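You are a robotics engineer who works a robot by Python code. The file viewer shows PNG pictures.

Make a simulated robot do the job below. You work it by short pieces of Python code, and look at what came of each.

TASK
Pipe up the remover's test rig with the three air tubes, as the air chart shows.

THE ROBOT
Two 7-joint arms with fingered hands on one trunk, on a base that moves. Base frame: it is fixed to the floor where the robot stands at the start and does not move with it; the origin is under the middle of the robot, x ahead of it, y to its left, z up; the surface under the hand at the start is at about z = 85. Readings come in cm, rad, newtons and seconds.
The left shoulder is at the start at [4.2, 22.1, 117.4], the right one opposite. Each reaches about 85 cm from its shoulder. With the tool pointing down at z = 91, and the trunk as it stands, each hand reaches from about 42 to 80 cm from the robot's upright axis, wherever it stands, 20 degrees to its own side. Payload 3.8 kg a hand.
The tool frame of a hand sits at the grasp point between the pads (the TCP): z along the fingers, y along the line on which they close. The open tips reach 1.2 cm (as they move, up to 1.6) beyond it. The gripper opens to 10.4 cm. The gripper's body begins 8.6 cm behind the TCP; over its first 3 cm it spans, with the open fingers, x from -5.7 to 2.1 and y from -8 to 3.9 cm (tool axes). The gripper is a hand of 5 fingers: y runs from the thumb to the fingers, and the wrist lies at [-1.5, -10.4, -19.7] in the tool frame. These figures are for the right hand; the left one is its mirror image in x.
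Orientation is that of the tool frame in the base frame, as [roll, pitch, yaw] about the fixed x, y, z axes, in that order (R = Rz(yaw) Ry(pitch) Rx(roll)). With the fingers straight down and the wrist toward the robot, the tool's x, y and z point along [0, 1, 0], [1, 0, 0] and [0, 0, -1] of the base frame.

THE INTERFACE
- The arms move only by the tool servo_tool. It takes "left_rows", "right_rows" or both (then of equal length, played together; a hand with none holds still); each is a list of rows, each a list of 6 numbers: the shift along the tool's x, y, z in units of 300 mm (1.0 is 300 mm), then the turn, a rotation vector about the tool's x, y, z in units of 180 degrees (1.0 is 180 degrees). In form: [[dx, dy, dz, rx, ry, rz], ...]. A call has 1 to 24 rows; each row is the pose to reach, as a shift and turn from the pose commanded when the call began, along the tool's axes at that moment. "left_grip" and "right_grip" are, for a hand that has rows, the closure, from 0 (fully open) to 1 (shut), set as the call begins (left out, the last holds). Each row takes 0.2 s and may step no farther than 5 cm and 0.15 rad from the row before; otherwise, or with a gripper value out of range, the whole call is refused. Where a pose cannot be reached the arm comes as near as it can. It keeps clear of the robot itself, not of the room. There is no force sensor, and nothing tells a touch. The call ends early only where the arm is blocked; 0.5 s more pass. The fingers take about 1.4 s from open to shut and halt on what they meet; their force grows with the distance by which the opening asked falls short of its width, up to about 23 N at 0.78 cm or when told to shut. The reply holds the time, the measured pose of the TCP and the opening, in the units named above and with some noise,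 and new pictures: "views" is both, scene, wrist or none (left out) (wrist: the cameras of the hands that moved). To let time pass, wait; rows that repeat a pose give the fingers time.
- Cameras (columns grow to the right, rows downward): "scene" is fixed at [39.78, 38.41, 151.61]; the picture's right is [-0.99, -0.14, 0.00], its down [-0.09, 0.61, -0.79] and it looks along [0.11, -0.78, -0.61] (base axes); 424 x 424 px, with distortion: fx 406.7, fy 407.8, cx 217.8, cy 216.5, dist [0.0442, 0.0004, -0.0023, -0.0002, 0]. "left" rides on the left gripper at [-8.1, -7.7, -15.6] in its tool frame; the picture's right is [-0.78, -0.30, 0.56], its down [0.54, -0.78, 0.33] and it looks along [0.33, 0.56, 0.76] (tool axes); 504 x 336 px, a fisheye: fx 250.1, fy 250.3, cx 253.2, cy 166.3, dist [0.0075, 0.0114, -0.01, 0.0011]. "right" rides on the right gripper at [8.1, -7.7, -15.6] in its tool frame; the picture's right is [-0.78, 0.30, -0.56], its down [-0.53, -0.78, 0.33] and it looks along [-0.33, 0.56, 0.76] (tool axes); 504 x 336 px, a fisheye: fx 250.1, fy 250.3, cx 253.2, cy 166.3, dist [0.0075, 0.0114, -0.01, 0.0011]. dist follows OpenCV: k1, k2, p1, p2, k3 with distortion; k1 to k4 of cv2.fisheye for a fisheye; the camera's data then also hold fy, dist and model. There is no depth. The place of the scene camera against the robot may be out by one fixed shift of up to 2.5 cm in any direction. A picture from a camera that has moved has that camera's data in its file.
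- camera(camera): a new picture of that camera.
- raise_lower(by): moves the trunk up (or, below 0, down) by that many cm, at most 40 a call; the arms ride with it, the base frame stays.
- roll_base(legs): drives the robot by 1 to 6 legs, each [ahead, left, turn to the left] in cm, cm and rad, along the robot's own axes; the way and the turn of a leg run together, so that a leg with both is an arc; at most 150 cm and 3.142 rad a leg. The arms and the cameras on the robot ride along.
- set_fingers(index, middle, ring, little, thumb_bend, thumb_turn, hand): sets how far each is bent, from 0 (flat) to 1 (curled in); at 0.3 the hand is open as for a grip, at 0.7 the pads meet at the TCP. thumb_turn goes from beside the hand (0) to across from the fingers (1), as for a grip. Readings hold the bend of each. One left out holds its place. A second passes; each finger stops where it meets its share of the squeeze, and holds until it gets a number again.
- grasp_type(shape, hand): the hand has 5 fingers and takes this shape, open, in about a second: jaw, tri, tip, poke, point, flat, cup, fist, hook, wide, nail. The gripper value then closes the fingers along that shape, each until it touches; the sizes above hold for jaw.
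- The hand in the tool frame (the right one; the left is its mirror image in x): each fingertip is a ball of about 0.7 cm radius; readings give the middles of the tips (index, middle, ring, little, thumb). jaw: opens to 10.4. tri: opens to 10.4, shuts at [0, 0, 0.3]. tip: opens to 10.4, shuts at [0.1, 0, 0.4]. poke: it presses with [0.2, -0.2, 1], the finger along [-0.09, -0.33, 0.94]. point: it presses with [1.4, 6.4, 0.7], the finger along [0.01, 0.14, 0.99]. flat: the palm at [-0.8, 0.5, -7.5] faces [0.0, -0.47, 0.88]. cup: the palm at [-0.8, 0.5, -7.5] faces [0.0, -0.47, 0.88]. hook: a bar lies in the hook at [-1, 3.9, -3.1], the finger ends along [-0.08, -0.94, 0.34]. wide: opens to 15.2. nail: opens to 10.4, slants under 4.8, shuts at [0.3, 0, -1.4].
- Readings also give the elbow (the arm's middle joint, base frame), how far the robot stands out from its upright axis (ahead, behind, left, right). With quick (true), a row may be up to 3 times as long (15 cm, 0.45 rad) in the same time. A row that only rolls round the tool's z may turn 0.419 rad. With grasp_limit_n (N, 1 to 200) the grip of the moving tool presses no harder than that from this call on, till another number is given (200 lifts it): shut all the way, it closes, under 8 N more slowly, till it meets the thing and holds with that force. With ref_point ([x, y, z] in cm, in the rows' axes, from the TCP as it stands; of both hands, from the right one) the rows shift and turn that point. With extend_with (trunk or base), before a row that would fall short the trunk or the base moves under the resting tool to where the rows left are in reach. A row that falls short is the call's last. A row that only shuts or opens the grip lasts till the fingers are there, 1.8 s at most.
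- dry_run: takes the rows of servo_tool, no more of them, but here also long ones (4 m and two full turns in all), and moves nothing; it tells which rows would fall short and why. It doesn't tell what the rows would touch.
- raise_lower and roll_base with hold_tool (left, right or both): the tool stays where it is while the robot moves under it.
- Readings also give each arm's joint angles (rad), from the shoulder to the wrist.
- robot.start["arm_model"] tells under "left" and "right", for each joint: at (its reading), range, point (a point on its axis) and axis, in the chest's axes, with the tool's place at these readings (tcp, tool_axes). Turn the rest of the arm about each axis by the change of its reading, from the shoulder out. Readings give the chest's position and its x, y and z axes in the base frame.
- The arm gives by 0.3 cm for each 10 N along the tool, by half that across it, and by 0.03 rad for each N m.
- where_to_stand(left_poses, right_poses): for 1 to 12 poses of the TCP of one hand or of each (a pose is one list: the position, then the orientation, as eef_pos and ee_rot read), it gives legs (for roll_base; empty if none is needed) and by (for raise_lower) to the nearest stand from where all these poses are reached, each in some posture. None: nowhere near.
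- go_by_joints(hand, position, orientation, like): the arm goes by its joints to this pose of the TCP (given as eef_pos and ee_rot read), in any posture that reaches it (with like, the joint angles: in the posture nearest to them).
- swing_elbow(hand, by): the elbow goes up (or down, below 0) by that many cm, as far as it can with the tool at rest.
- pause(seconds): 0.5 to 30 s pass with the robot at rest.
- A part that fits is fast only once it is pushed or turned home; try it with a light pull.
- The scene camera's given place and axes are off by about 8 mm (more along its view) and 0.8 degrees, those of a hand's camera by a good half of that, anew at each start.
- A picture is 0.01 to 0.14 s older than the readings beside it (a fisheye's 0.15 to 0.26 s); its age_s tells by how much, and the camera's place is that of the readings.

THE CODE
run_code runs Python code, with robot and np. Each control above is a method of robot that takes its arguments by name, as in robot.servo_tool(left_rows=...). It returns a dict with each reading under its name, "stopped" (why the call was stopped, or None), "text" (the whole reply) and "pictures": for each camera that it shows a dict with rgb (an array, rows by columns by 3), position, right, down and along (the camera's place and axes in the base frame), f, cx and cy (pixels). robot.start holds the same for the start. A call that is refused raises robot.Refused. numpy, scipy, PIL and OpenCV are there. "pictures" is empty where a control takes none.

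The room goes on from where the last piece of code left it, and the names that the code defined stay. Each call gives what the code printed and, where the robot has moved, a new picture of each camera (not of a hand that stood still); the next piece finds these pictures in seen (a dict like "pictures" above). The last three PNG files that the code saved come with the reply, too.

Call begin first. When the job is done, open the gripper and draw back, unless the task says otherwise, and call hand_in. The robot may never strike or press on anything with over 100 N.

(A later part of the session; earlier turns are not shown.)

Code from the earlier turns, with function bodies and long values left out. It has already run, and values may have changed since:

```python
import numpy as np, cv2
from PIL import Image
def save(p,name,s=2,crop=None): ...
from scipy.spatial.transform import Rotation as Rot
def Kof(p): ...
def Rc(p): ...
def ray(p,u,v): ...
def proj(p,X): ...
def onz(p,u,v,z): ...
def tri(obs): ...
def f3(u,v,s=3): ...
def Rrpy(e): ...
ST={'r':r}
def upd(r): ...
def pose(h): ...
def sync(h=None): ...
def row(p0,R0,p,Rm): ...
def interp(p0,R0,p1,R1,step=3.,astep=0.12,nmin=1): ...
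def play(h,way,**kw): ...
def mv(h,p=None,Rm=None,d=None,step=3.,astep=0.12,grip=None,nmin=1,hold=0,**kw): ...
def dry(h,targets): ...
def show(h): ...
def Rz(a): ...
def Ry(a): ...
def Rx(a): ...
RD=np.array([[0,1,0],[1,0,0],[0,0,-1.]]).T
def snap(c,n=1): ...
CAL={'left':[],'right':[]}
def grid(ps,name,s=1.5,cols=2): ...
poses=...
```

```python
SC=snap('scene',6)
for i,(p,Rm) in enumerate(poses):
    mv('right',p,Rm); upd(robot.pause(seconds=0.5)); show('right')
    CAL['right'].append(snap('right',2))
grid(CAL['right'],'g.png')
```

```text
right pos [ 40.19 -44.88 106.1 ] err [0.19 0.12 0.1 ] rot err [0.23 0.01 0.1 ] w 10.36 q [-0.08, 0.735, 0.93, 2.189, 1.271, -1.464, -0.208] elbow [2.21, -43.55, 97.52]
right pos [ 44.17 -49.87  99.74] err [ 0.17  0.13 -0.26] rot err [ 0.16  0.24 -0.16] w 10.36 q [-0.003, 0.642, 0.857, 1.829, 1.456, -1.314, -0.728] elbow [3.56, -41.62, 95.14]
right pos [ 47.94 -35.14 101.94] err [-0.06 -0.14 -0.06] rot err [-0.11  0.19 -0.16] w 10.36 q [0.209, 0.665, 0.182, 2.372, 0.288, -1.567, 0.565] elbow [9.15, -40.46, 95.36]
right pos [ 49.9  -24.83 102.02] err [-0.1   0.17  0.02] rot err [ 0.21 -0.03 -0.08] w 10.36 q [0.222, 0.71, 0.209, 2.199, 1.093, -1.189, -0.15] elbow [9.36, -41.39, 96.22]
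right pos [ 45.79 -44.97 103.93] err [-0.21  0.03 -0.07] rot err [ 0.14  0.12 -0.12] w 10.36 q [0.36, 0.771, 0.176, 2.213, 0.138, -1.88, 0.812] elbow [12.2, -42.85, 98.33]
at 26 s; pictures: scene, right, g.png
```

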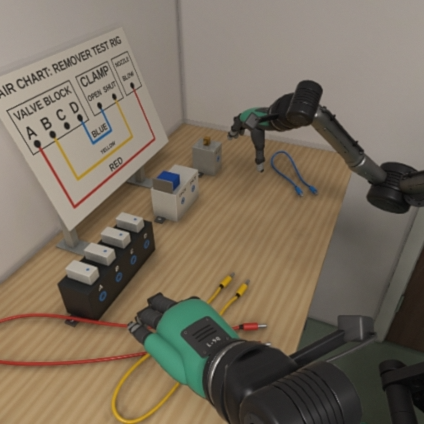

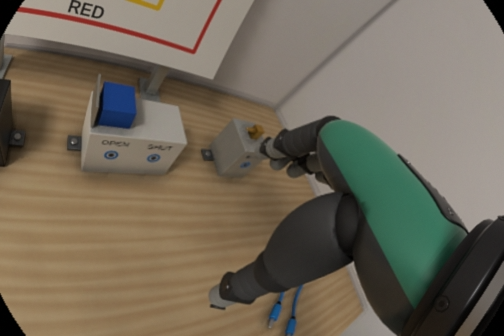

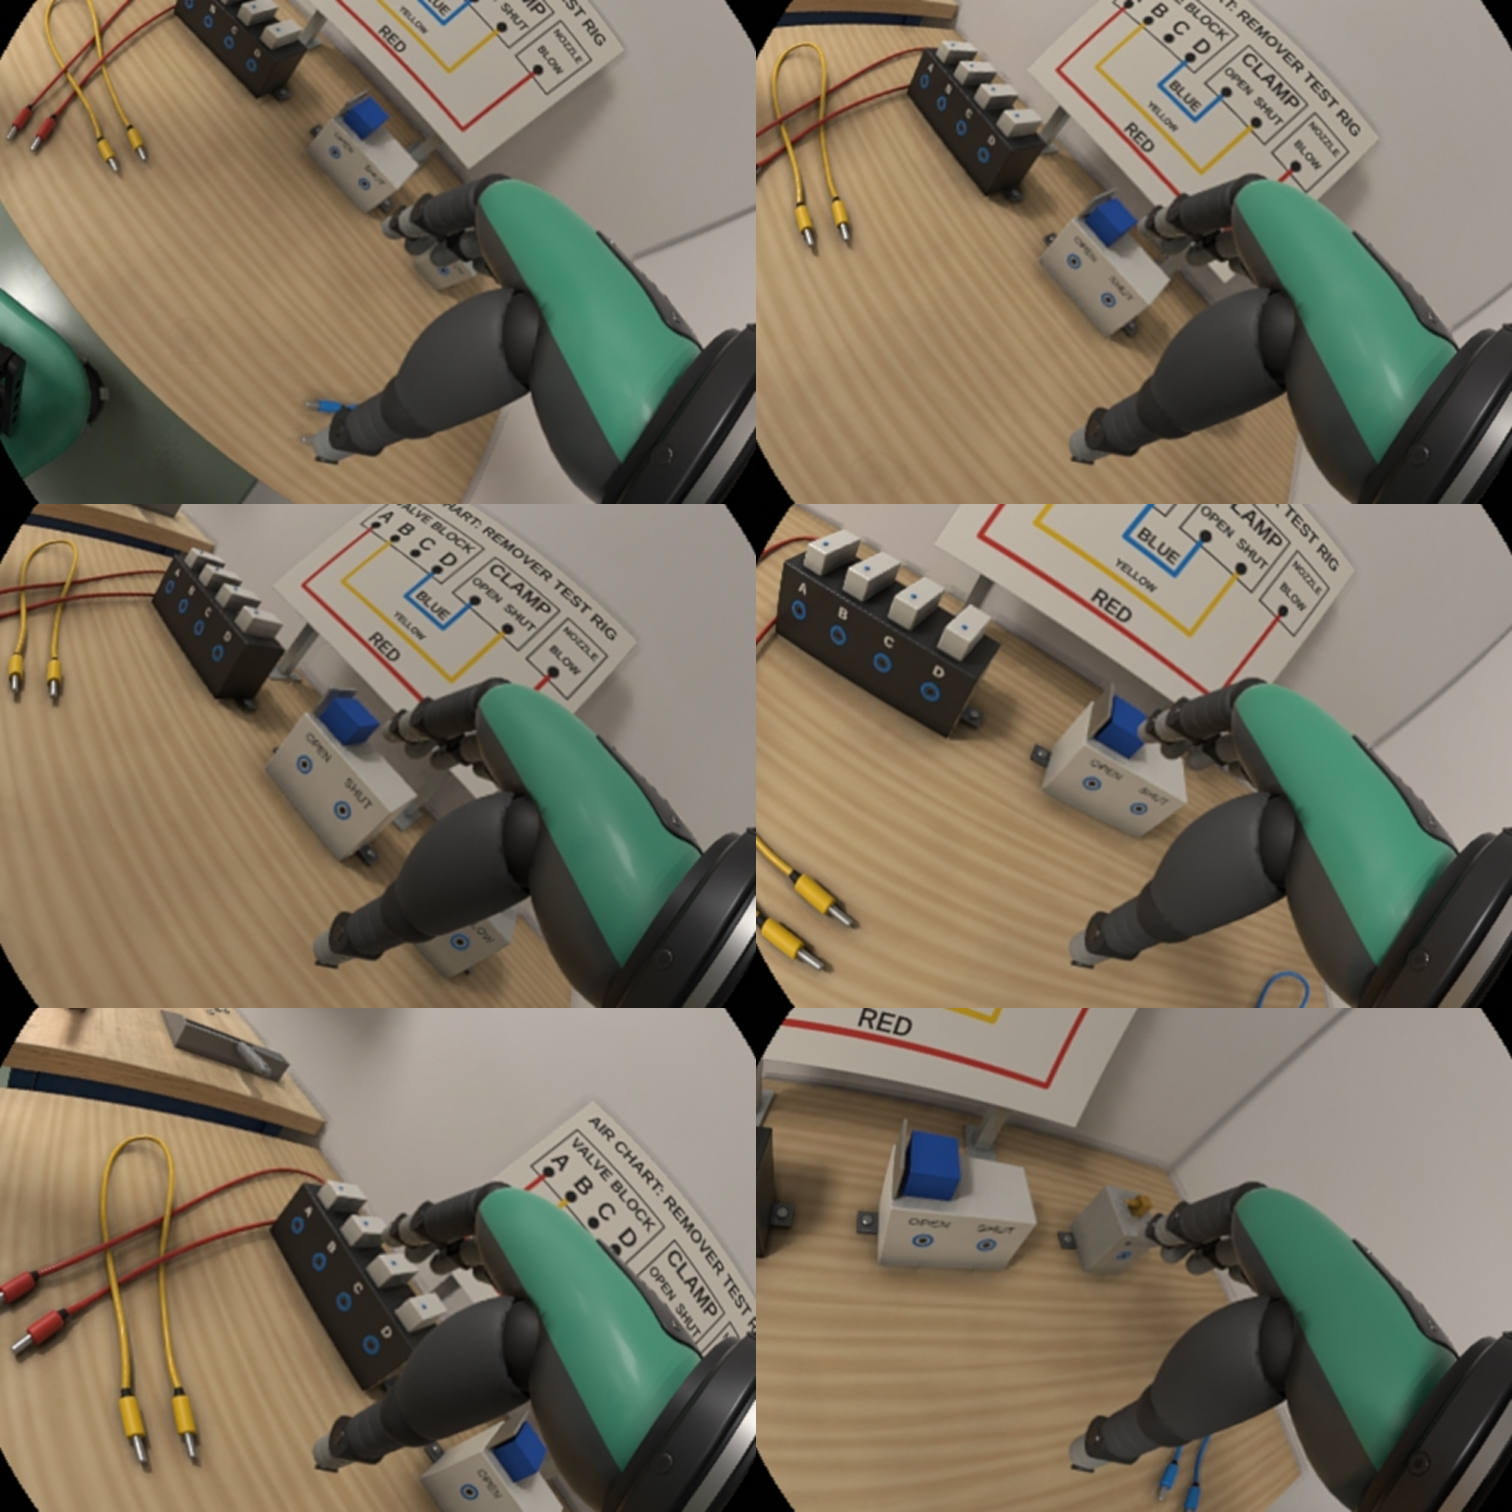

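```python
from scipy.optimize import least_squares
from scipy import ndimage as ndi
import pickle
def g15(u,v,i): # grid coords -> image coords
    return ((u-756*(i%2)+.5)/1.5-.5,(v-504*(i//2)+.5)/1.5-.5)
man={}
Rr=CAL['right'];Ll=CAL['left']
def add(p,i,d,conv):
    for k,(u,v) in d.items(): man.setdefault(k,[]).append((p,*conv(u,v,i)))
add(Rr[0],0,dict(B=(208,21),C=(229,42),D=(251,65),OPEN=(335,152),SHUT=(364,184),BLOW=(443,270),cS=(502,27),cBL=(538,70)),g15)
add(Rr[1],1,dict(A=(925,81),B=(941,103),C=(961,128),D=(983,155),OPEN=(1074,261),SHUT=(1108,300),cB=(1149,20),cC=(1169,38),cD=(1190,58),cO=(1226,92),cS=(1256,122),cBL=(1295,166)),g15)
add(Rr[2],2,dict(A=(170,585),B=(183,605),C=(198,627),D=(217,653),OPEN=(304,764),SHUT=(342,810),BLOW=(460,942),cA=(376,524),cB=(395,538),cC=(416,553),cD=(437,570),cO=(475,601),cS=(507,629),cBL=(553,672)),g15)
add(Rr[3],3,dict(A=(799,609),B=(838,634),C=(882,662),D=(930,691),OPEN=(1092,783),SHUT=(1139,808),cO=(1205,536),cS=(1241,568),cBL=(1283,611),vA=(826,544),vB=(868,569),vC=(914,597),vD=(965,627)),g15)
add(Rr[4],4,dict(A=(298,1224),B=(319,1261),C=(344,1301),D=(371,1345),OPEN=(469,1492),cA=(549,1172),cB=(571,1197),cC=(593,1222),vD=(424,1306)),g15)
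add(Rr[5],5,dict(OPEN=(922,1240),SHUT=(986,1245),BLOW=(1124,1255)),g15)
add(Ll[0],0,dict(A=(927,493),B=(1019,460),C=(1115,426),D=(1212,390),OPEN=(1495,279),vA=(871,411),vB=(972,371),vC=(1078,328),vD=(1185,286)),lambda u,v,i:f3(u,v))
add(Ll[1],0,dict(A=(329,262),C=(389,188),D=(418,151),OPEN=(508,44),SHUT=(533,15),cA=(193,39),cB=(215,12),vC=(349,154),vD=(378,117)),g15)
add(Ll[2],1,dict(C=(1136,305),D=(1170,266),OPEN=(1266,150),SHUT=(1291,119),BLOW=(1343,51),cA=(961,147),cB=(984,123),cC=(1006,101),cD=(1029,79),cO=(1066,46),cS=(1095,23),vC=(1087,262)),g15)
add(Ll[3],2,dict(C=(352,782),D=(365,748),OPEN=(396,655),SHUT=(405,628),BLOW=(424,573),cA=(152,708),cB=(167,685),cC=(182,662),cD=(196,642),cO=(219,612),cS=(235,591),cBL=(257,566)),g15)
add(Ll[4],3,dict(A=(1135,819),B=(1171,799),C=(1211,777),D=(1254,753),OPEN=(1398,666),SHUT=(1440,638),cA=(1088,573),cB=(1113,552),cC=(1139,532),vA=(1101,776),vB=(1139,755),vC=(1180,730),vD=(1222,703)),g15)
add(Ll[5],0,dict(A=(293,140),B=(308,121),C=(321,105),D=(333,89),cA=(224,38),cB=(235,31),cC=(245,24)),lambda u,v,i:(u,v))
add(SC,0,dict(A=(308,888),B=(356,830),C=(400,779),D=(439,731),OPEN=(548,602),SHUT=(580,565),cA=(112,431),cB=(157,403),cC=(201,377),cD=(240,353),cO=(298,316),cS=(343,289),cBL=(397,257),vA=(263,808),vB=(315,753),vC=(362,704),vD=(405,659)),lambda u,v,i:f3(u,v))
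def refine(p,u,v,kind,rad):
    im=p['rgb'].astype(float)
    H,W=im.shape[:2];yy,xx=np.mgrid[:H,:W]
    for it in range(4):
        d=np.hypot(xx-u,yy-v);ins=d<=rad;ring=(d>rad)&(d<=rad+1.5)
        if kind=='dark': s=-im.sum(2)
        else: s=im[...,2]-im[...,0]
        bg=np.median(s[ring]);w=(s-bg)*ins;w=np.clip(w-0.25*w.max(),0,None)
        u,v=(w*xx).sum()/w.sum(),(w*yy).sum()/w.sum()
    return u,v
OBS=[]
for k,o in man.items():
    X,_=tri(o)
    for p,u,v in o:
        dist=np.linalg.norm(X-p['position']);size={'c':0.7,'v':0.35}.get(k[0],0.95)
        rad=p['f']*size/dist+1.5
        u2,v2=refine(p,u,v,'dark' if k[0]=='c' else 'blue',rad)
        if np.hypot(u2-u,v2-v)>1.5: print('moved',k,p['cam'],u,v,u2,v2); u2,v2=u,v
        OBS.append((k,p,u2,v2))
def corr(p,c):
    q=dict(p);Rm=Rc(p);q['position']=p['position']+Rm@c[:3];R2=Rm@Rot.from_rotvec(c[3:6]).as_matrix()
    q['right'],q['down'],q['along']=R2.T;return q
def BA(OBS,verbose=True):
    names=sorted(set(o[0] for o in OBS));cams=['left','right','scene']
    X0=np.array([tri([o[1:] for o in OBS if o[0]==k])[0] for k in names])
    def res(x):
        C={c:x[6*i:6*i+6] for i,c in enumerate(cams)};X=x[18:].reshape(-1,3);cache={};out=[]
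        for k,p,u,v in OBS:
            if id(p) not in cache: cache[id(p)]=corr(p,C[p['cam']])
            out.append(proj(cache[id(p)],X[names.index(k)])-[u,v])
        pri=[np.r_[C[c][:3]/(0.5 if c!='scene' else 1.5),C[c][3:]/0.012]*0.3 for c in cams]
        return np.r_[np.ravel(out),np.ravel(pri)]
    s=least_squares(res,np.r_[np.zeros(18),X0.ravel()],loss='soft_l1',f_scale=0.5)
    C={c:s.x[6*i:6*i+6] for i,c in enumerate(cams)};LM=dict(zip(names,s.x[18:].reshape(-1,3)))
    rr=res(s.x)[:2*len(OBS)].reshape(-1,2)
    if verbose:
        print('rms',rr.std())
        for c in cams: print(c,C[c][:3],np.degrees(C[c][3:]))
        for k in names: print(k,LM[k])
        for pid in dict.fromkeys(id(o[1]) for o in OBS):
            ii=[i for i,o in enumerate(OBS) if id(o[1])==pid];print(OBS[ii[0]][1]['cam'],len(ii),rr[ii].mean(0),rr[ii].std(0))
    return C,LM
CC,LM=BA(OBS)
```

```text
moved B left 308 121 306.98049724579425 122.6156022033646
moved D left 243.16666666666666 162.5 241.86628849270664 161.69529983792543
moved OPEN left 263.8333333333333 100.5 263.3399638336347 98.27787823990356
moved BLOW left 282.5 45.833333333333336 281.4317952172449 47.132030986864265
moved cB left 235 31 234.12628487518356 27.77141458639256
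moved cC left 245 24 244.78403556160538 18.832698811068337
moved vB left 255.16666666666666 167.16666666666666 253.32258064516128 165.94930875576037
moved vC left 232.5 102.5 229.10063897763578 101.62779552715655
moved vC left 282.5 150.5 279.70545454545453 149.24727272727273
moved vD left 251.83333333333334 77.83333333333333 250.59574468085106 75.31587561374795
moved vD left 310.5 132.5 308.59560067681895 131.0710659898477
rms 0.5723464934470827
left [ 0.29  0.09 -0.4 ] [-0.07  0.2   0.32]
right [ 0.46 -0.04  1.26] [-0.27  0.16  0.34]
scene [-1.16  1.31  0.92] [-0.28  0.43  0.22]
A [ 70.01 -10.45  89.61]
B [ 68.55 -15.7   89.62]
BLOW [ 55.05 -65.61  89.64]
C [ 67.17 -20.92  89.6 ]
D [ 65.8  -26.14  89.53]
OPEN [ 61.12 -43.45  89.54]
SHUT [ 59.54 -49.23  89.56]
cA [ 84.09 -25.6  112.99]
cB [ 83.02 -29.68 113.01]
cBL [ 75.51 -57.49 112.94]
cC [ 81.91 -33.75 113.01]
cD [ 80.82 -37.81 112.97]
cO [ 79.02 -44.52 112.97]
cS [ 77.54 -49.98 112.99]
vA [ 71.93 -11.    95.95]
vB [ 70.56 -16.23  95.84]
vC [ 69.14 -21.48  95.81]
vD [ 67.78 -26.69  95.79]
right 8 [0.04 0.12] [0.16 0.18]
right 12 [-0.16 -0.49] [0.08 0.17]
right 14 [0.11 0.35] [0.13 0.18]
right 13 [ 0.01 -0.2 ] [0.1  0.34]
right 9 [-0.06  0.04] [0.15 0.22]
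left 9 [ 0.23 -0.09] [0.14 0.15]
left 13 [-0.34 -0.  ] [0.67 0.35]
left 7 [-0.26 -1.23] [0.37 2.3 ]
scene 17 [0. 0.] [0.09 0.18]
left 9 [ 0.13 -0.05] [0.88 0.67]
left 12 [-0.17  0.19] [0.18 0.26]
left 12 [-0.01 -0.21] [0.4  0.69]
right 3 [0.16 0.45] [0.15 0.06]
at 26 s; pictures: none, as the robot has not moved
```

```python
def cp(p): return corr(p,CC[p['cam']])
def detect(p,keys=None,tol=1.5):
    q=cp(p);out=[]
    for k in (keys or LM):
        u,v=proj(q,LM[k]);H,W=p['rgb'].shape[:2]
        dist=np.linalg.norm(LM[k]-q['position']);size={'c':0.7,'v':0.35}.get(k[0],0.95)
        rad=p['f']*size/dist+1.5
        if not(rad<u<W-rad and rad<v<H-rad): continue
        with np.errstate(all='ignore'): u2,v2=refine(p,u,v,'dark' if k[0]=='c' else 'blue',rad)
        if np.hypot(u2-u,v2-v)<tol: out.append((k,p,u2,v2))
    return out
O2=[]
for k,p,u,v in OBS:
    O2+=detect(p,[k],1.3)
print(len(OBS),len(O2))
OBS=O2
CC,LM=BA(OBS)
save(Rr[4],'a.png',5,(0,70,250,320)); save(Ll[3],'b.png',5,(220,130,470,336)); save(SC,'c.png',5,(60,260,290,424))
```

```text
138 136
rms 0.2368075490773665
left [ 0.29  0.02 -0.43] [-0.08  0.21  0.32]
right [ 0.61 -0.17  1.21] [-0.4   0.09  0.35]
scene [-1.33  1.07  0.92] [-0.35  0.54  0.18]
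A [ 70.01 -10.5   89.7 ]
B [ 68.61 -15.72  89.67]
BLOW [ 55.13 -65.73  89.65]
C [ 67.17 -20.97  89.68]
D [ 65.8  -26.18  89.64]
OPEN [ 61.09 -43.48  89.66]
SHUT [ 59.53 -49.28  89.64]
cA [ 84.09 -25.66 113.04]
cB [ 83.03 -29.73 113.08]
cBL [ 75.49 -57.54 112.99]
cC [ 81.92 -33.8  113.09]
cD [ 80.83 -37.88 113.02]
cO [ 79.01 -44.58 113.03]
cS [ 77.52 -50.04 113.05]
vA [ 71.92 -11.06  96.07]
vB [ 70.52 -16.28  96.05]
vC [ 69.11 -21.5   96.02]
vD [ 67.75 -26.72  96.02]
right 8 [0.02 0.11] [0.17 0.18]
right 12 [-0.16 -0.48] [0.08 0.17]
right 14 [0.1  0.36] [0.14 0.18]
right 13 [ 0.04 -0.16] [0.09 0.16]
right 9 [-0.04  0.03] [0.13 0.11]
left 8 [ 0.17 -0.16] [0.1  0.04]
left 13 [-0.06  0.1 ] [0.12 0.14]
left 7 [-0.09 -0.21] [0.11 0.15]
scene 17 [0. 0.] [0.07 0.08]
left 8 [0.4  0.17] [0.16 0.17]
left 12 [-0.34  0.08] [0.21 0.13]
left 12 [ 0.06 -0.1 ] [0.07 0.09]
right 3 [0.12 0.42] [0.29 0.19]
at 26 s; pictures: a.png, b.png, c.png
```

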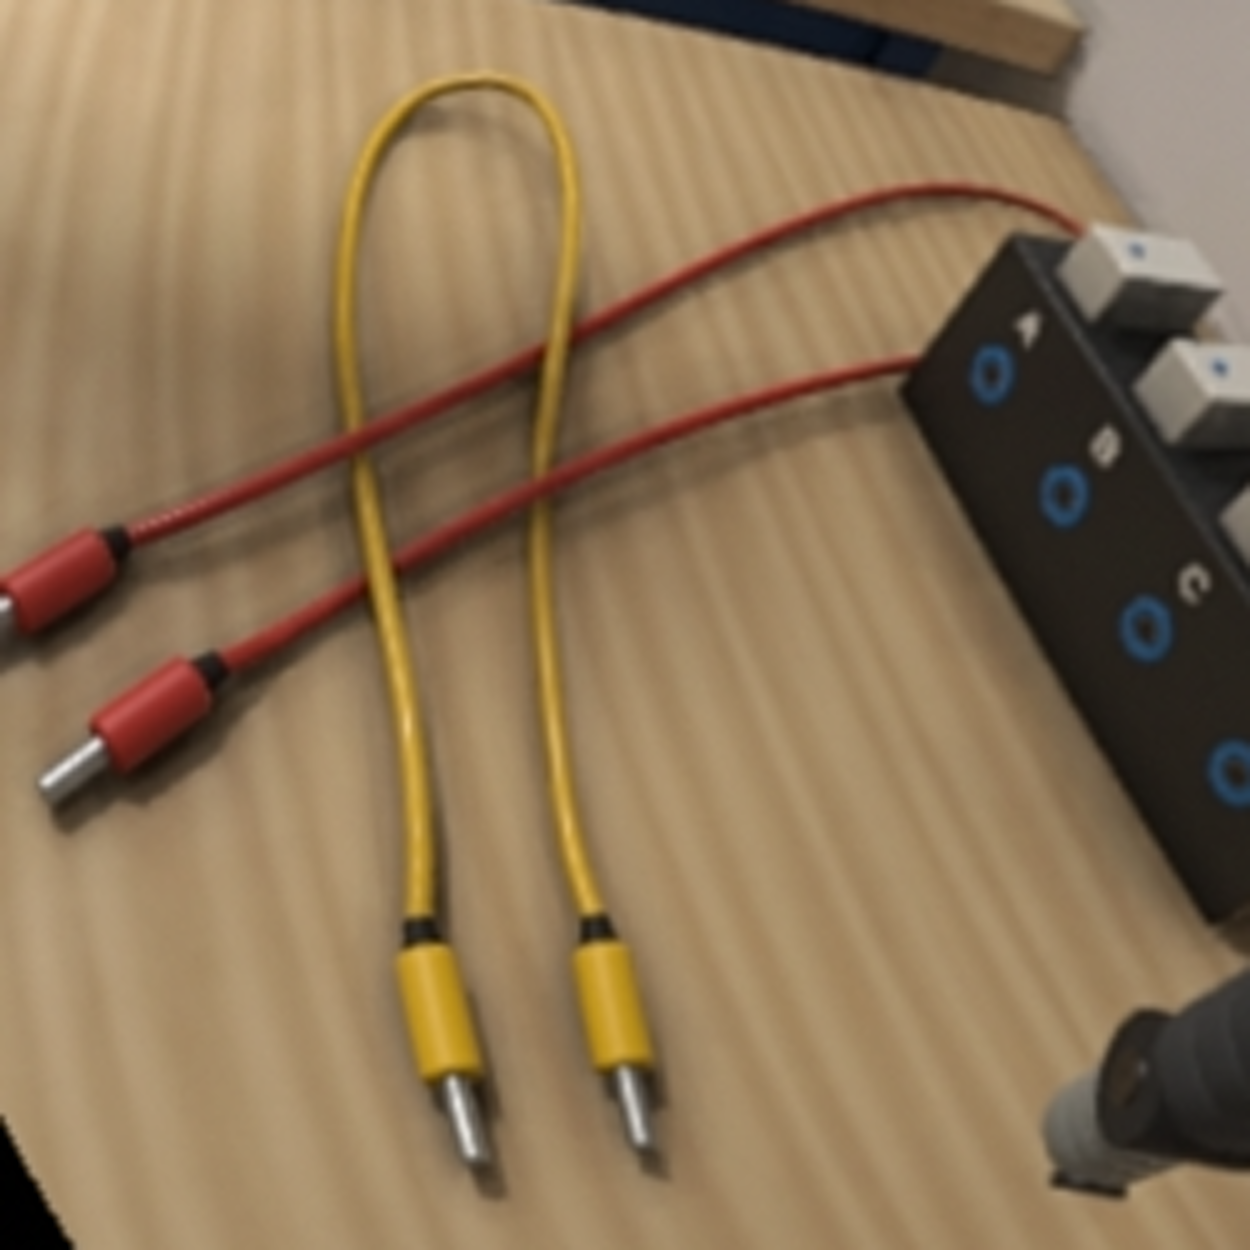

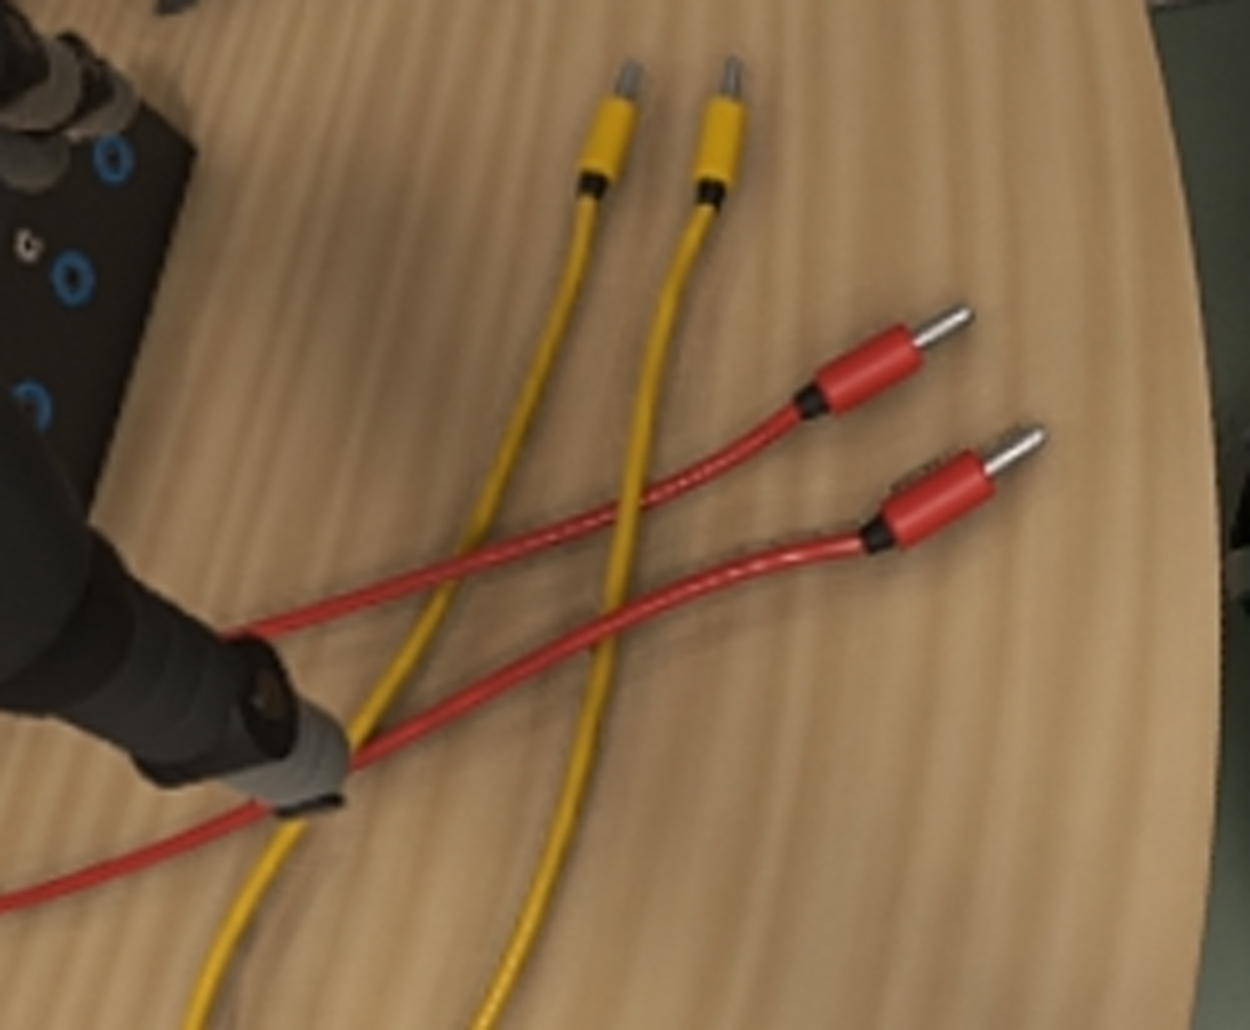

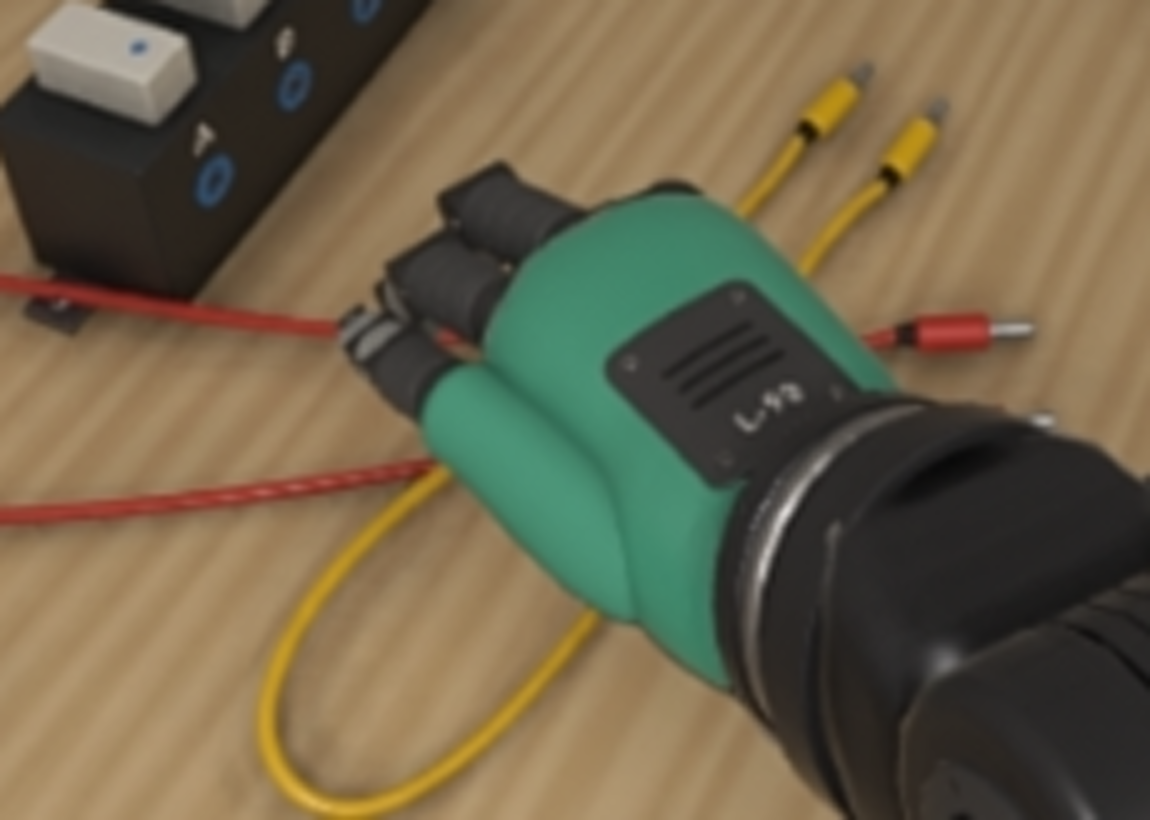

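```python
N=np.array([np.cos(np.radians(-15.03)),np.sin(np.radians(-15.03)),0]);T=np.array([-N[1],N[0],0]);UP=np.array([0,0,1.])
def nt(X): X=np.array(X);return np.array([X@N,X@T,X[...,2]]).T
def fromnt(n,t,z): return n*N+t*T+z*UP
for k in ['A','B','C','D','OPEN','SHUT','BLOW','vA','cA','cBL']: print(k,nt(LM[k]))
def c5(u,v,x0,y0,s=5): return ((u+.5)/s-.5+x0,(v+.5)/s-.5+y0)
a=cp(Rr[4]);b=cp(Ll[3]);c=cp(SC)
A_=lambda u,v:(a,*c5(u,v,0,70));B_=lambda u,v:(b,*c5(u,v,220,130));C_=lambda u,v:(c,*c5(u,v,60,260))
d={'y1 tip':[A_(642,1148),B_(632,66),C_(866,68)],'y1 front':[A_(626,1064),B_(620,103),C_(850,88)],'y1 back':[A_(599,945),B_(597,174),C_(813,126)],'y1 boot':[A_(594,918),B_(591,196),C_(802,138)],
'y2 tip':[A_(477,1162),B_(735,62),C_(940,102)],'y2 front':[A_(454,1070),B_(727,101),C_(926,124)],'y2 back':[A_(422,950),B_(712,182),C_(894,170)],
'r1 tip':[A_(46,793),B_(970,313),C_(1033,330)],'r1 front':[A_(108,747),B_(912,342),C_(987,331)],'r1 back':[A_(196,678),B_(824,395),C_(917,333)],'r1 boot':[A_(224,662),B_(798,408),C_(896,335)],
'r2 back':[A_(106,550),B_(890,528)],'blk FL bot':[A_(900,385),C_(192,298)],'blk FL top':[A_(1015,237),C_(140,172)]}
PP={}
for k,o in d.items():
    X,e=tri(o);PP[k]=X;print(k,X,nt(X),e)
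for k in ['y1','y2','r1']: print(k,np.linalg.norm(PP[k+' tip']-PP[k+' front']),np.linalg.norm(PP[k+' back']-PP[k+' front']))
print('dia',np.linalg.norm(onz(*A_(414,1010),85.7)-onz(*A_(465,1000),85.7)),np.linalg.norm(onz(*A_(452,1120),85.7)-onz(*A_(478,1114),85.7)))
def ortho(p,z,nr,tr,res=0.1):
    nn,tt=np.meshgrid(np.arange(nr[1],nr[0],-res),np.arange(tr[1],tr[0],-res),indexing='ij')
    X=nn[...,None]*N+tt[...,None]*T+z*UP
    uv=proj(p,X.reshape(-1,3)).reshape(*nn.shape,2).astype(np.float32)
    im=cv2.remap(p['rgb'],uv[...,0],uv[...,1],cv2.INTER_CUBIC)
    return im
def drawgrid(im,nr,tr,res,g=10):
    im=np.ascontiguousarray(im)
    for n in np.arange(np.ceil(nr[0]/g)*g,nr[1],g):
        y=int(round((nr[1]-n)/res));cv2.line(im,(0,y),(im.shape[1],y),(255,255,255),1);cv2.putText(im,'%g'%n,(2,y-2),0,0.45,(0,0,0),1)
    for t in np.arange(np.ceil(tr[0]/g)*g,tr[1],g):
        x=int(round((tr[1]-t)/res));cv2.line(im,(x,0),(x,im.shape[0]),(255,255,255),1);cv2.putText(im,'%g'%t,(x+2,12),0,0.45,(0,0,0),1)
    return im
def omap(p,name,z=85.4,nr=(25,100),tr=(-85,45),res=0.1,g=10):
    Image.fromarray(drawgrid(ortho(p,z,nr,tr,res),nr,tr,res,g)).save(name)
omap(c,'a.png');omap(cp(Ll[5]),'b.png')
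```

```text
A [70.33  8.02 89.7 ]
B [70.34  2.61 89.67]
C [70.31 -2.83 89.68]
D [70.34 -8.22 89.64]
OPEN [ 70.28 -26.15  89.66]
SHUT [ 70.27 -32.16  89.64]
BLOW [ 70.29 -49.18  89.65]
vA [72.33  7.97 96.07]
cA [ 87.87  -2.97 113.04]
cBL [ 87.83 -35.99 112.99]
y1 tip [ 45.96 -23.74  85.62] [ 50.54 -11.01  85.62] [array([ 0.4, -0.1]), array([-0.2,  0.3]), array([0.4, 0. ])]
y1 front [ 46.6  -22.08  86.06] [50.73 -9.24 86.06] [array([-0.9,  0.4]), array([-0.5,  0.1]), array([-0.2, -0.1])]
y1 back [ 47.86 -19.59  86.15] [51.31 -6.51 86.15] [array([-0.7,  0.3]), array([-0.5,  0. ]), array([-0., -0.])]
y1 boot [ 48.25 -18.98  86.  ] [51.52 -5.82 86.  ] [array([-0.7,  0.3]), array([-0.6, -0.1]), array([-0.,  0.])]
y2 tip [ 42.57 -21.98  85.83] [ 46.82 -10.19  85.83] [array([-0.1,  0.2]), array([-0.7,  0.3]), array([0.5, 0. ])]
y2 front [ 43.15 -20.24  86.3 ] [46.92 -8.35 86.3 ] [array([-1. ,  0.5]), array([-0.8,  0.2]), array([ 0. , -0.1])]
y2 back [ 44.26 -17.71  86.08] [47.34 -5.62 86.08] [array([-0.4,  0.2]), array([-0.3, -0. ]), array([-0. ,  0.1])]
r1 tip [ 38.23 -10.85  85.66] [39.74 -0.57 85.66] [array([-0.7,  0.1]), array([-0.8,  0. ]), array([0.1, 0.1])]
r1 front [ 39.99 -10.5   85.82] [41.35  0.23 85.82] [array([-0.8,  0.3]), array([-0.8,  0.4]), array([ 0. , -0.1])]
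r1 back [42.64 -9.82 86.05] [43.73  1.58 86.05] [array([-0.8,  0.2]), array([-0.7, -0.1]), array([-0.1,  0.1])]
r1 boot [43.44 -9.67 86.02] [44.46  1.92 86.02] [array([-1. ,  0.3]), array([-0.7,  0.1]), array([-0.1, -0.1])]
r2 back [41.79 -5.72 85.89] [41.84  5.31 85.89] [array([-1.1,  0.3]), array([-1.1,  0.1])]
blk FL bot [70.4  -7.68 86.  ] [69.98 10.84 86.  ] [array([ 0.4, -0.1]), array([0.2, 0.3])]
blk FL top [71.03 -7.58 93.35] [70.57 11.1  93.35] [array([-0.2,  0. ]), array([-0.1, -0.2])]
y1 1.8317985211735053 2.7899305704216015
y2 1.90025708297982 2.7715171427728107
r1 1.8043190865035925 2.74698397532777
dia 1.1991812534251027 0.5965694799385143
at 26 s; pictures: a.png, b.png
```

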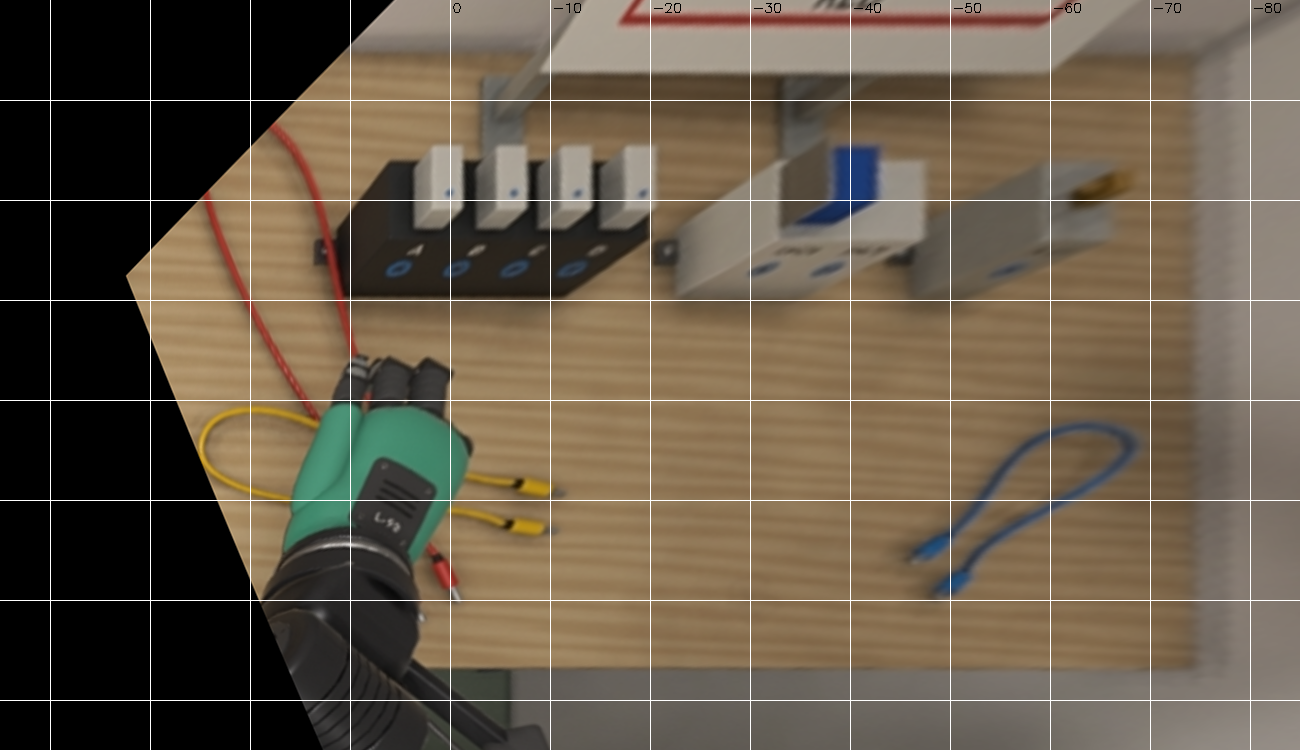

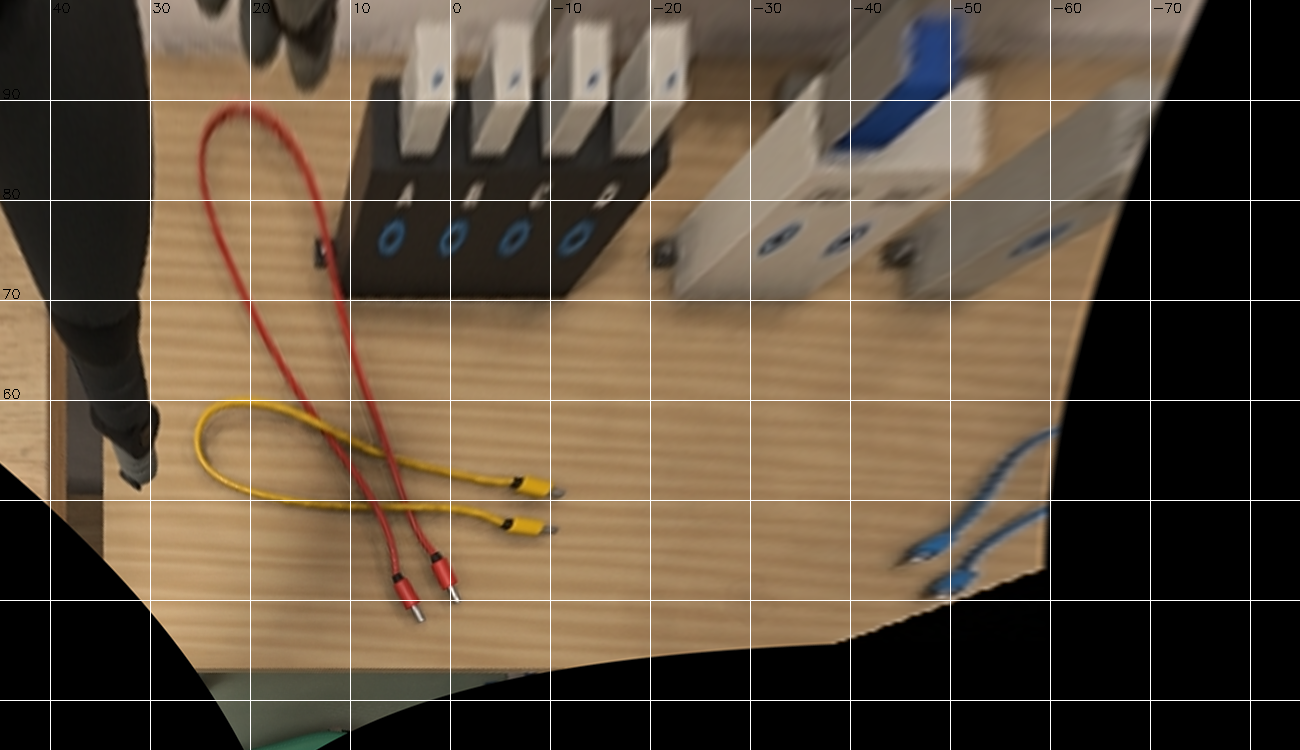

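```python
mv('right',(44,-32,102),Rz(-15)@RD)
def grip(h,g,n=1,**kw):
    return upd(robot.servo_tool(**{h+'_rows':[[0]*6]*n,h+'_grip':g},**kw))
ims=[]
for sh in ['tri','tip','nail']:
    r=upd(robot.grasp_type(shape=sh,hand='right'))
    for g in [0,0.6,0.75,0.87,1.0]:
        r=grip('right',g)
        print(sh,g,r['right_grip_width'],r['right_bend'],r['right_fingertips'])
        if g==0.87:
            ims.append(snap('right')['rgb'][60:336,150:426]); ims.append(cv2.resize(snap('scene')['rgb'][80:260,170:350],(276,276),interpolation=cv2.INTER_CUBIC))
    grip('right',0.5)
grid(ims,'g.png',2,2)
```

```text
tri 0 10.21 [0.31, 0.3, 0.95, 0.96, 0.3, 0.97] [[0.82, 5.81, 0.38], [-0.91, 6.0, 0.45], [-2.49, -0.69, -5.58], [-3.68, -0.8, -6.06], [0.02, -6.0, 0.32]]
tri 0.6 4.02 [0.54, 0.54, 0.95, 0.96, 0.55, 1.0] [[0.83, 2.79, 0.4], [-0.91, 2.69, 0.38], [-2.49, -0.69, -5.58], [-3.64, -0.83, -6.24], [0.01, -2.89, 0.34]]
tri 0.75 2.3 [0.6, 0.6, 0.95, 0.96, 0.62, 1.0] [[0.87, 1.97, 0.39], [-0.88, 1.88, 0.44], [-2.49, -0.69, -5.58], [-3.71, -0.77, -6.18], [0.03, -1.89, 0.22]]
tri 0.87 1.34 [0.66, 0.66, 0.95, 0.97, 0.65, 1.0] [[0.84, 1.22, 0.43], [-0.9, 1.35, 0.45], [-2.51, -0.68, -5.61], [-3.66, -0.85, -6.23], [0.05, -1.24, 0.24]]
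tri 1.0 0.01 [0.71, 0.71, 0.96, 0.97, 0.7, 1.0] [[0.78, 0.13, 0.37], [-0.92, 0.25, 0.32], [-2.51, -0.68, -5.61], [-3.59, -0.85, -6.25], [-0.02, -0.46, 0.17]]
tip 0 9.5 [0.32, 0.93, 0.95, 0.96, 0.34, 0.97] [[-0.03, 5.52, 0.23], [-0.84, -0.48, -4.68], [-2.48, -0.75, -5.53], [-3.63, -0.8, -6.19], [0.01, -5.97, 0.18]]
tip 0.6 4.14 [0.54, 0.93, 0.95, 0.96, 0.54, 1.0] [[0.04, 2.79, 0.45], [-0.94, -0.33, -4.7], [-2.45, -0.71, -5.4], [-3.63, -0.8, -6.19], [-0.02, -2.95, 0.33]]
tip 0.75 2.5 [0.61, 0.93, 0.95, 0.96, 0.61, 1.0] [[0.09, 1.93, 0.4], [-0.88, -0.44, -4.8], [-2.46, -0.84, -5.51], [-3.71, -0.75, -6.18], [0.04, -1.91, 0.24]]
tip 0.87 1.3 [0.7, 0.94, 0.96, 0.97, 0.65, 1.0] [[0.14, 0.87, 0.22], [-0.94, -0.37, -4.87], [-2.47, -0.74, -5.6], [-3.58, -0.82, -6.29], [0.19, -0.73, 0.18]]
tip 1.0 0.0 [0.7, 0.94, 0.96, 0.97, 0.7, 1.0] [[0.22, 0.4, 0.37], [-0.94, -0.37, -4.87], [-2.49, -0.67, -5.7], [-3.61, -0.79, -6.4], [0.05, -0.54, 0.27]]
nail 0 10.03 [0.32, 0.93, 0.95, 0.96, 0.3, 0.97] [[-0.02, 5.49, 0.43], [-0.88, -0.41, -4.7], [-2.49, -0.74, -5.59], [-3.66, -0.74, -6.13], [-0.02, -6.0, 0.23]]
nail 0.6 4.28 [0.64, 0.93, 0.95, 0.96, 0.41, 1.0] [[0.09, 2.83, -1.43], [-0.88, -0.41, -4.7], [-2.57, -0.75, -5.57], [-3.66, -0.74, -6.13], [0.12, -2.94, -1.45]]
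nail 0.75 2.54 [0.71, 0.93, 0.95, 0.96, 0.5, 1.0] [[0.21, 1.99, -1.43], [-0.88, -0.41, -4.7], [-2.57, -0.75, -5.57], [-3.66, -0.81, -6.21], [0.15, -2.14, -1.49]]
nail 0.87 1.28 [0.74, 0.94, 0.95, 0.97, 0.5, 1.0] [[0.25, 1.17, -1.39], [-0.83, -0.4, -4.85], [-2.6, -0.74, -5.64], [-3.64, -0.87, -6.23], [0.4, -1.39, -1.61]]
nail 1.0 0.0 [0.76, 0.94, 0.96, 0.97, 0.5, 1.0] [[0.37, 0.4, -1.4], [-0.83, -0.4, -4.85], [-2.6, -0.74, -5.64], [-3.72, -0.78, -6.19], [0.2, -0.74, -1.46]]
at 52 s; pictures: scene, right, g.png
```

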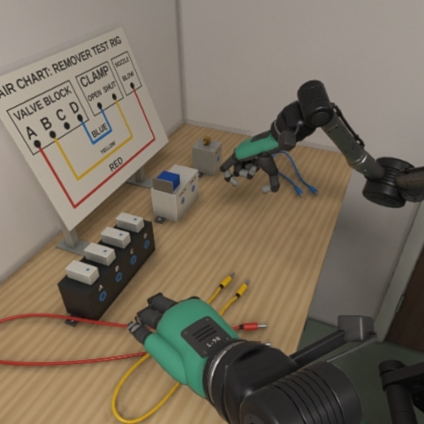

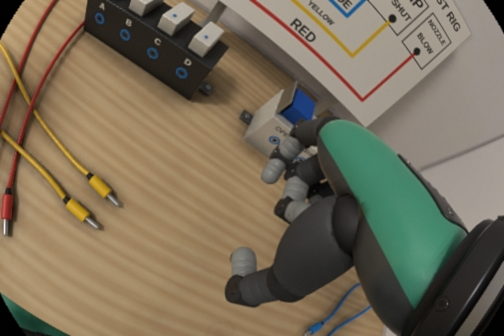

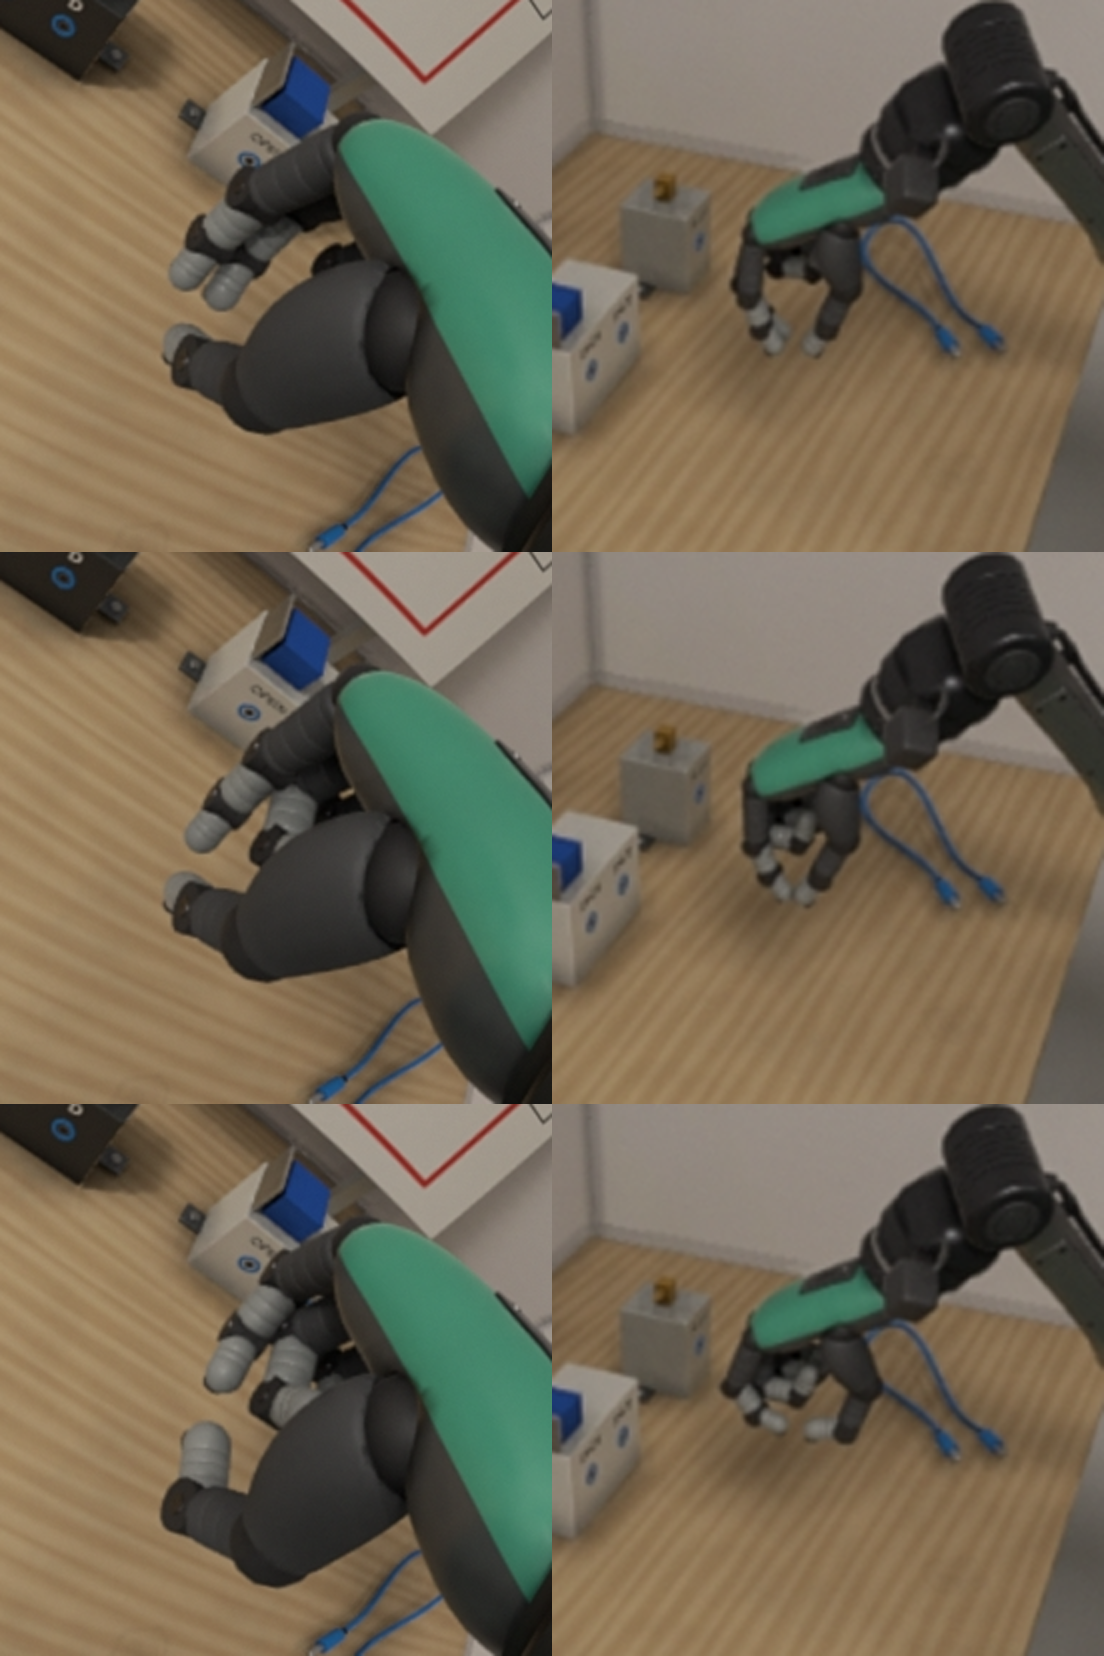

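```python
upd(robot.grasp_type(shape='tri',hand='right')); grip('right',0.72)
def Rplug(h,az,tilt=0):
    # tool orientation with the plug tip along base azimuth az; tilt>0 leans the fingers toward the tip
    return Rz(az)@Ry(-tilt)@Rz(-90 if h=='right' else 90)@RD
print(Rplug('right',0,10))
b1=fromnt(45.3,-48,85.8)
print(dry('right',[(b1+[0,0,12],Rplug('right',105)),(b1+[0,0,0.5],Rplug('right',105)),(b1+[0,0,12],Rplug('right',105)),(fromnt(55,-35,97),Rplug('right',45)),(fromnt(62,-26,90),Rplug('right',-15)),(fromnt(69,-26,90),Rplug('right',-15)),(fromnt(69,-8,90),Rplug('right',-15)),(fromnt(69,8,90),Rplug('right',-15))]))
mv('right',b1+[0,0,12],Rplug('right',105));upd(robot.pause(seconds=0.5));show('right')
v1=snap('right',2)
def tips(h,rd=None):
    rd=rd or ST['r'];return np.array(rd[h+'_eef_pos'])+np.array(rd[h+'_fingertips'])@Rrpy(rd[h+'_ee_rot']).T
def zoom(p,center,half=50,s=6,circles=(),lines=(),gain=1.0):
    q=cp(p) if 'done' not in p else p
    u,v=proj(q,center) if len(center)==3 else center
    x0=int(round(u))-half;y0=int(round(v))-half
    pad=400;im=cv2.copyMakeBorder(p['rgb'],pad,pad,pad,pad,cv2.BORDER_CONSTANT)[y0+pad:y0+pad+2*half,x0+pad:x0+pad+2*half]
    im=cv2.resize(im,None,fx=s,fy=s,interpolation=cv2.INTER_CUBIC)
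    if gain!=1: im=np.clip(255*(im/255.)**(1/gain),0,255).astype(np.uint8)
    f=lambda X:((np.atleast_2d(proj(q,X))-[x0,y0]+.5)*s-.5)
    for X,rad in circles:
        c=f(X)[0];cv2.circle(im,(int(round(c[0])),int(round(c[1]))),max(1,int(round(s*q['f']*rad/np.linalg.norm(X-q['position'])))),(0,255,0),1,cv2.LINE_AA)
    for Xs in lines:
        cv2.polylines(im,[np.round(f(Xs)*16).astype(np.int32)],False,(255,0,255),1,cv2.LINE_AA,4)
    return im,(x0,y0,s)
def put(ims,name,cols=3):
    ims=[i[0] if isinstance(i,tuple) else i for i in ims]
    H=max(i.shape[0] for i in ims);W=max(i.shape[1] for i in ims)
    ims=[cv2.copyMakeBorder(i,0,H-i.shape[0],0,W-i.shape[1],cv2.BORDER_CONSTANT) for i in ims]
    grid(ims,name,1,min(cols,len(ims)))
put([zoom(v1,pose('right')[0],60,6,[(X,0.7) for X in tips('right')[[0,1,4]]])],'a.png')
```

```text
[[ 0.98  0.    0.17]
 [ 0.   -1.    0.  ]
 [ 0.17  0.   -0.98]]
right hand would fall short: row 8 (row 8: the arm is stretched; short by 15.7 cm and 0.0 rad; no clear posture reaches the last pose from here; it does with the base 10.0 cm ahead and 0.0 to the left and the trunk moved by -15.0; with extend_with the robot looks for a place from which the rows are in reach)
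right fingertips at the last pose, as now bent (base frame): [[68.9, -12.4, 89.7], [67.2, -12.0, 89.7], [66.4, -8.8, 95.7], [65.3, -8.4, 96.3], [69.2, -8.0, 89.8]]
right pos [ 31.45 -57.9   98.17] err [0.15 0.21 0.37] rot err [0.09 0.12 0.08] w 2.91 q [-0.124, 0.792, 1.073, 1.782, 1.258, -1.782, -0.663] elbow [1.11, -44.79, 98.92]
at 58 s; pictures: scene, right, a.png
```

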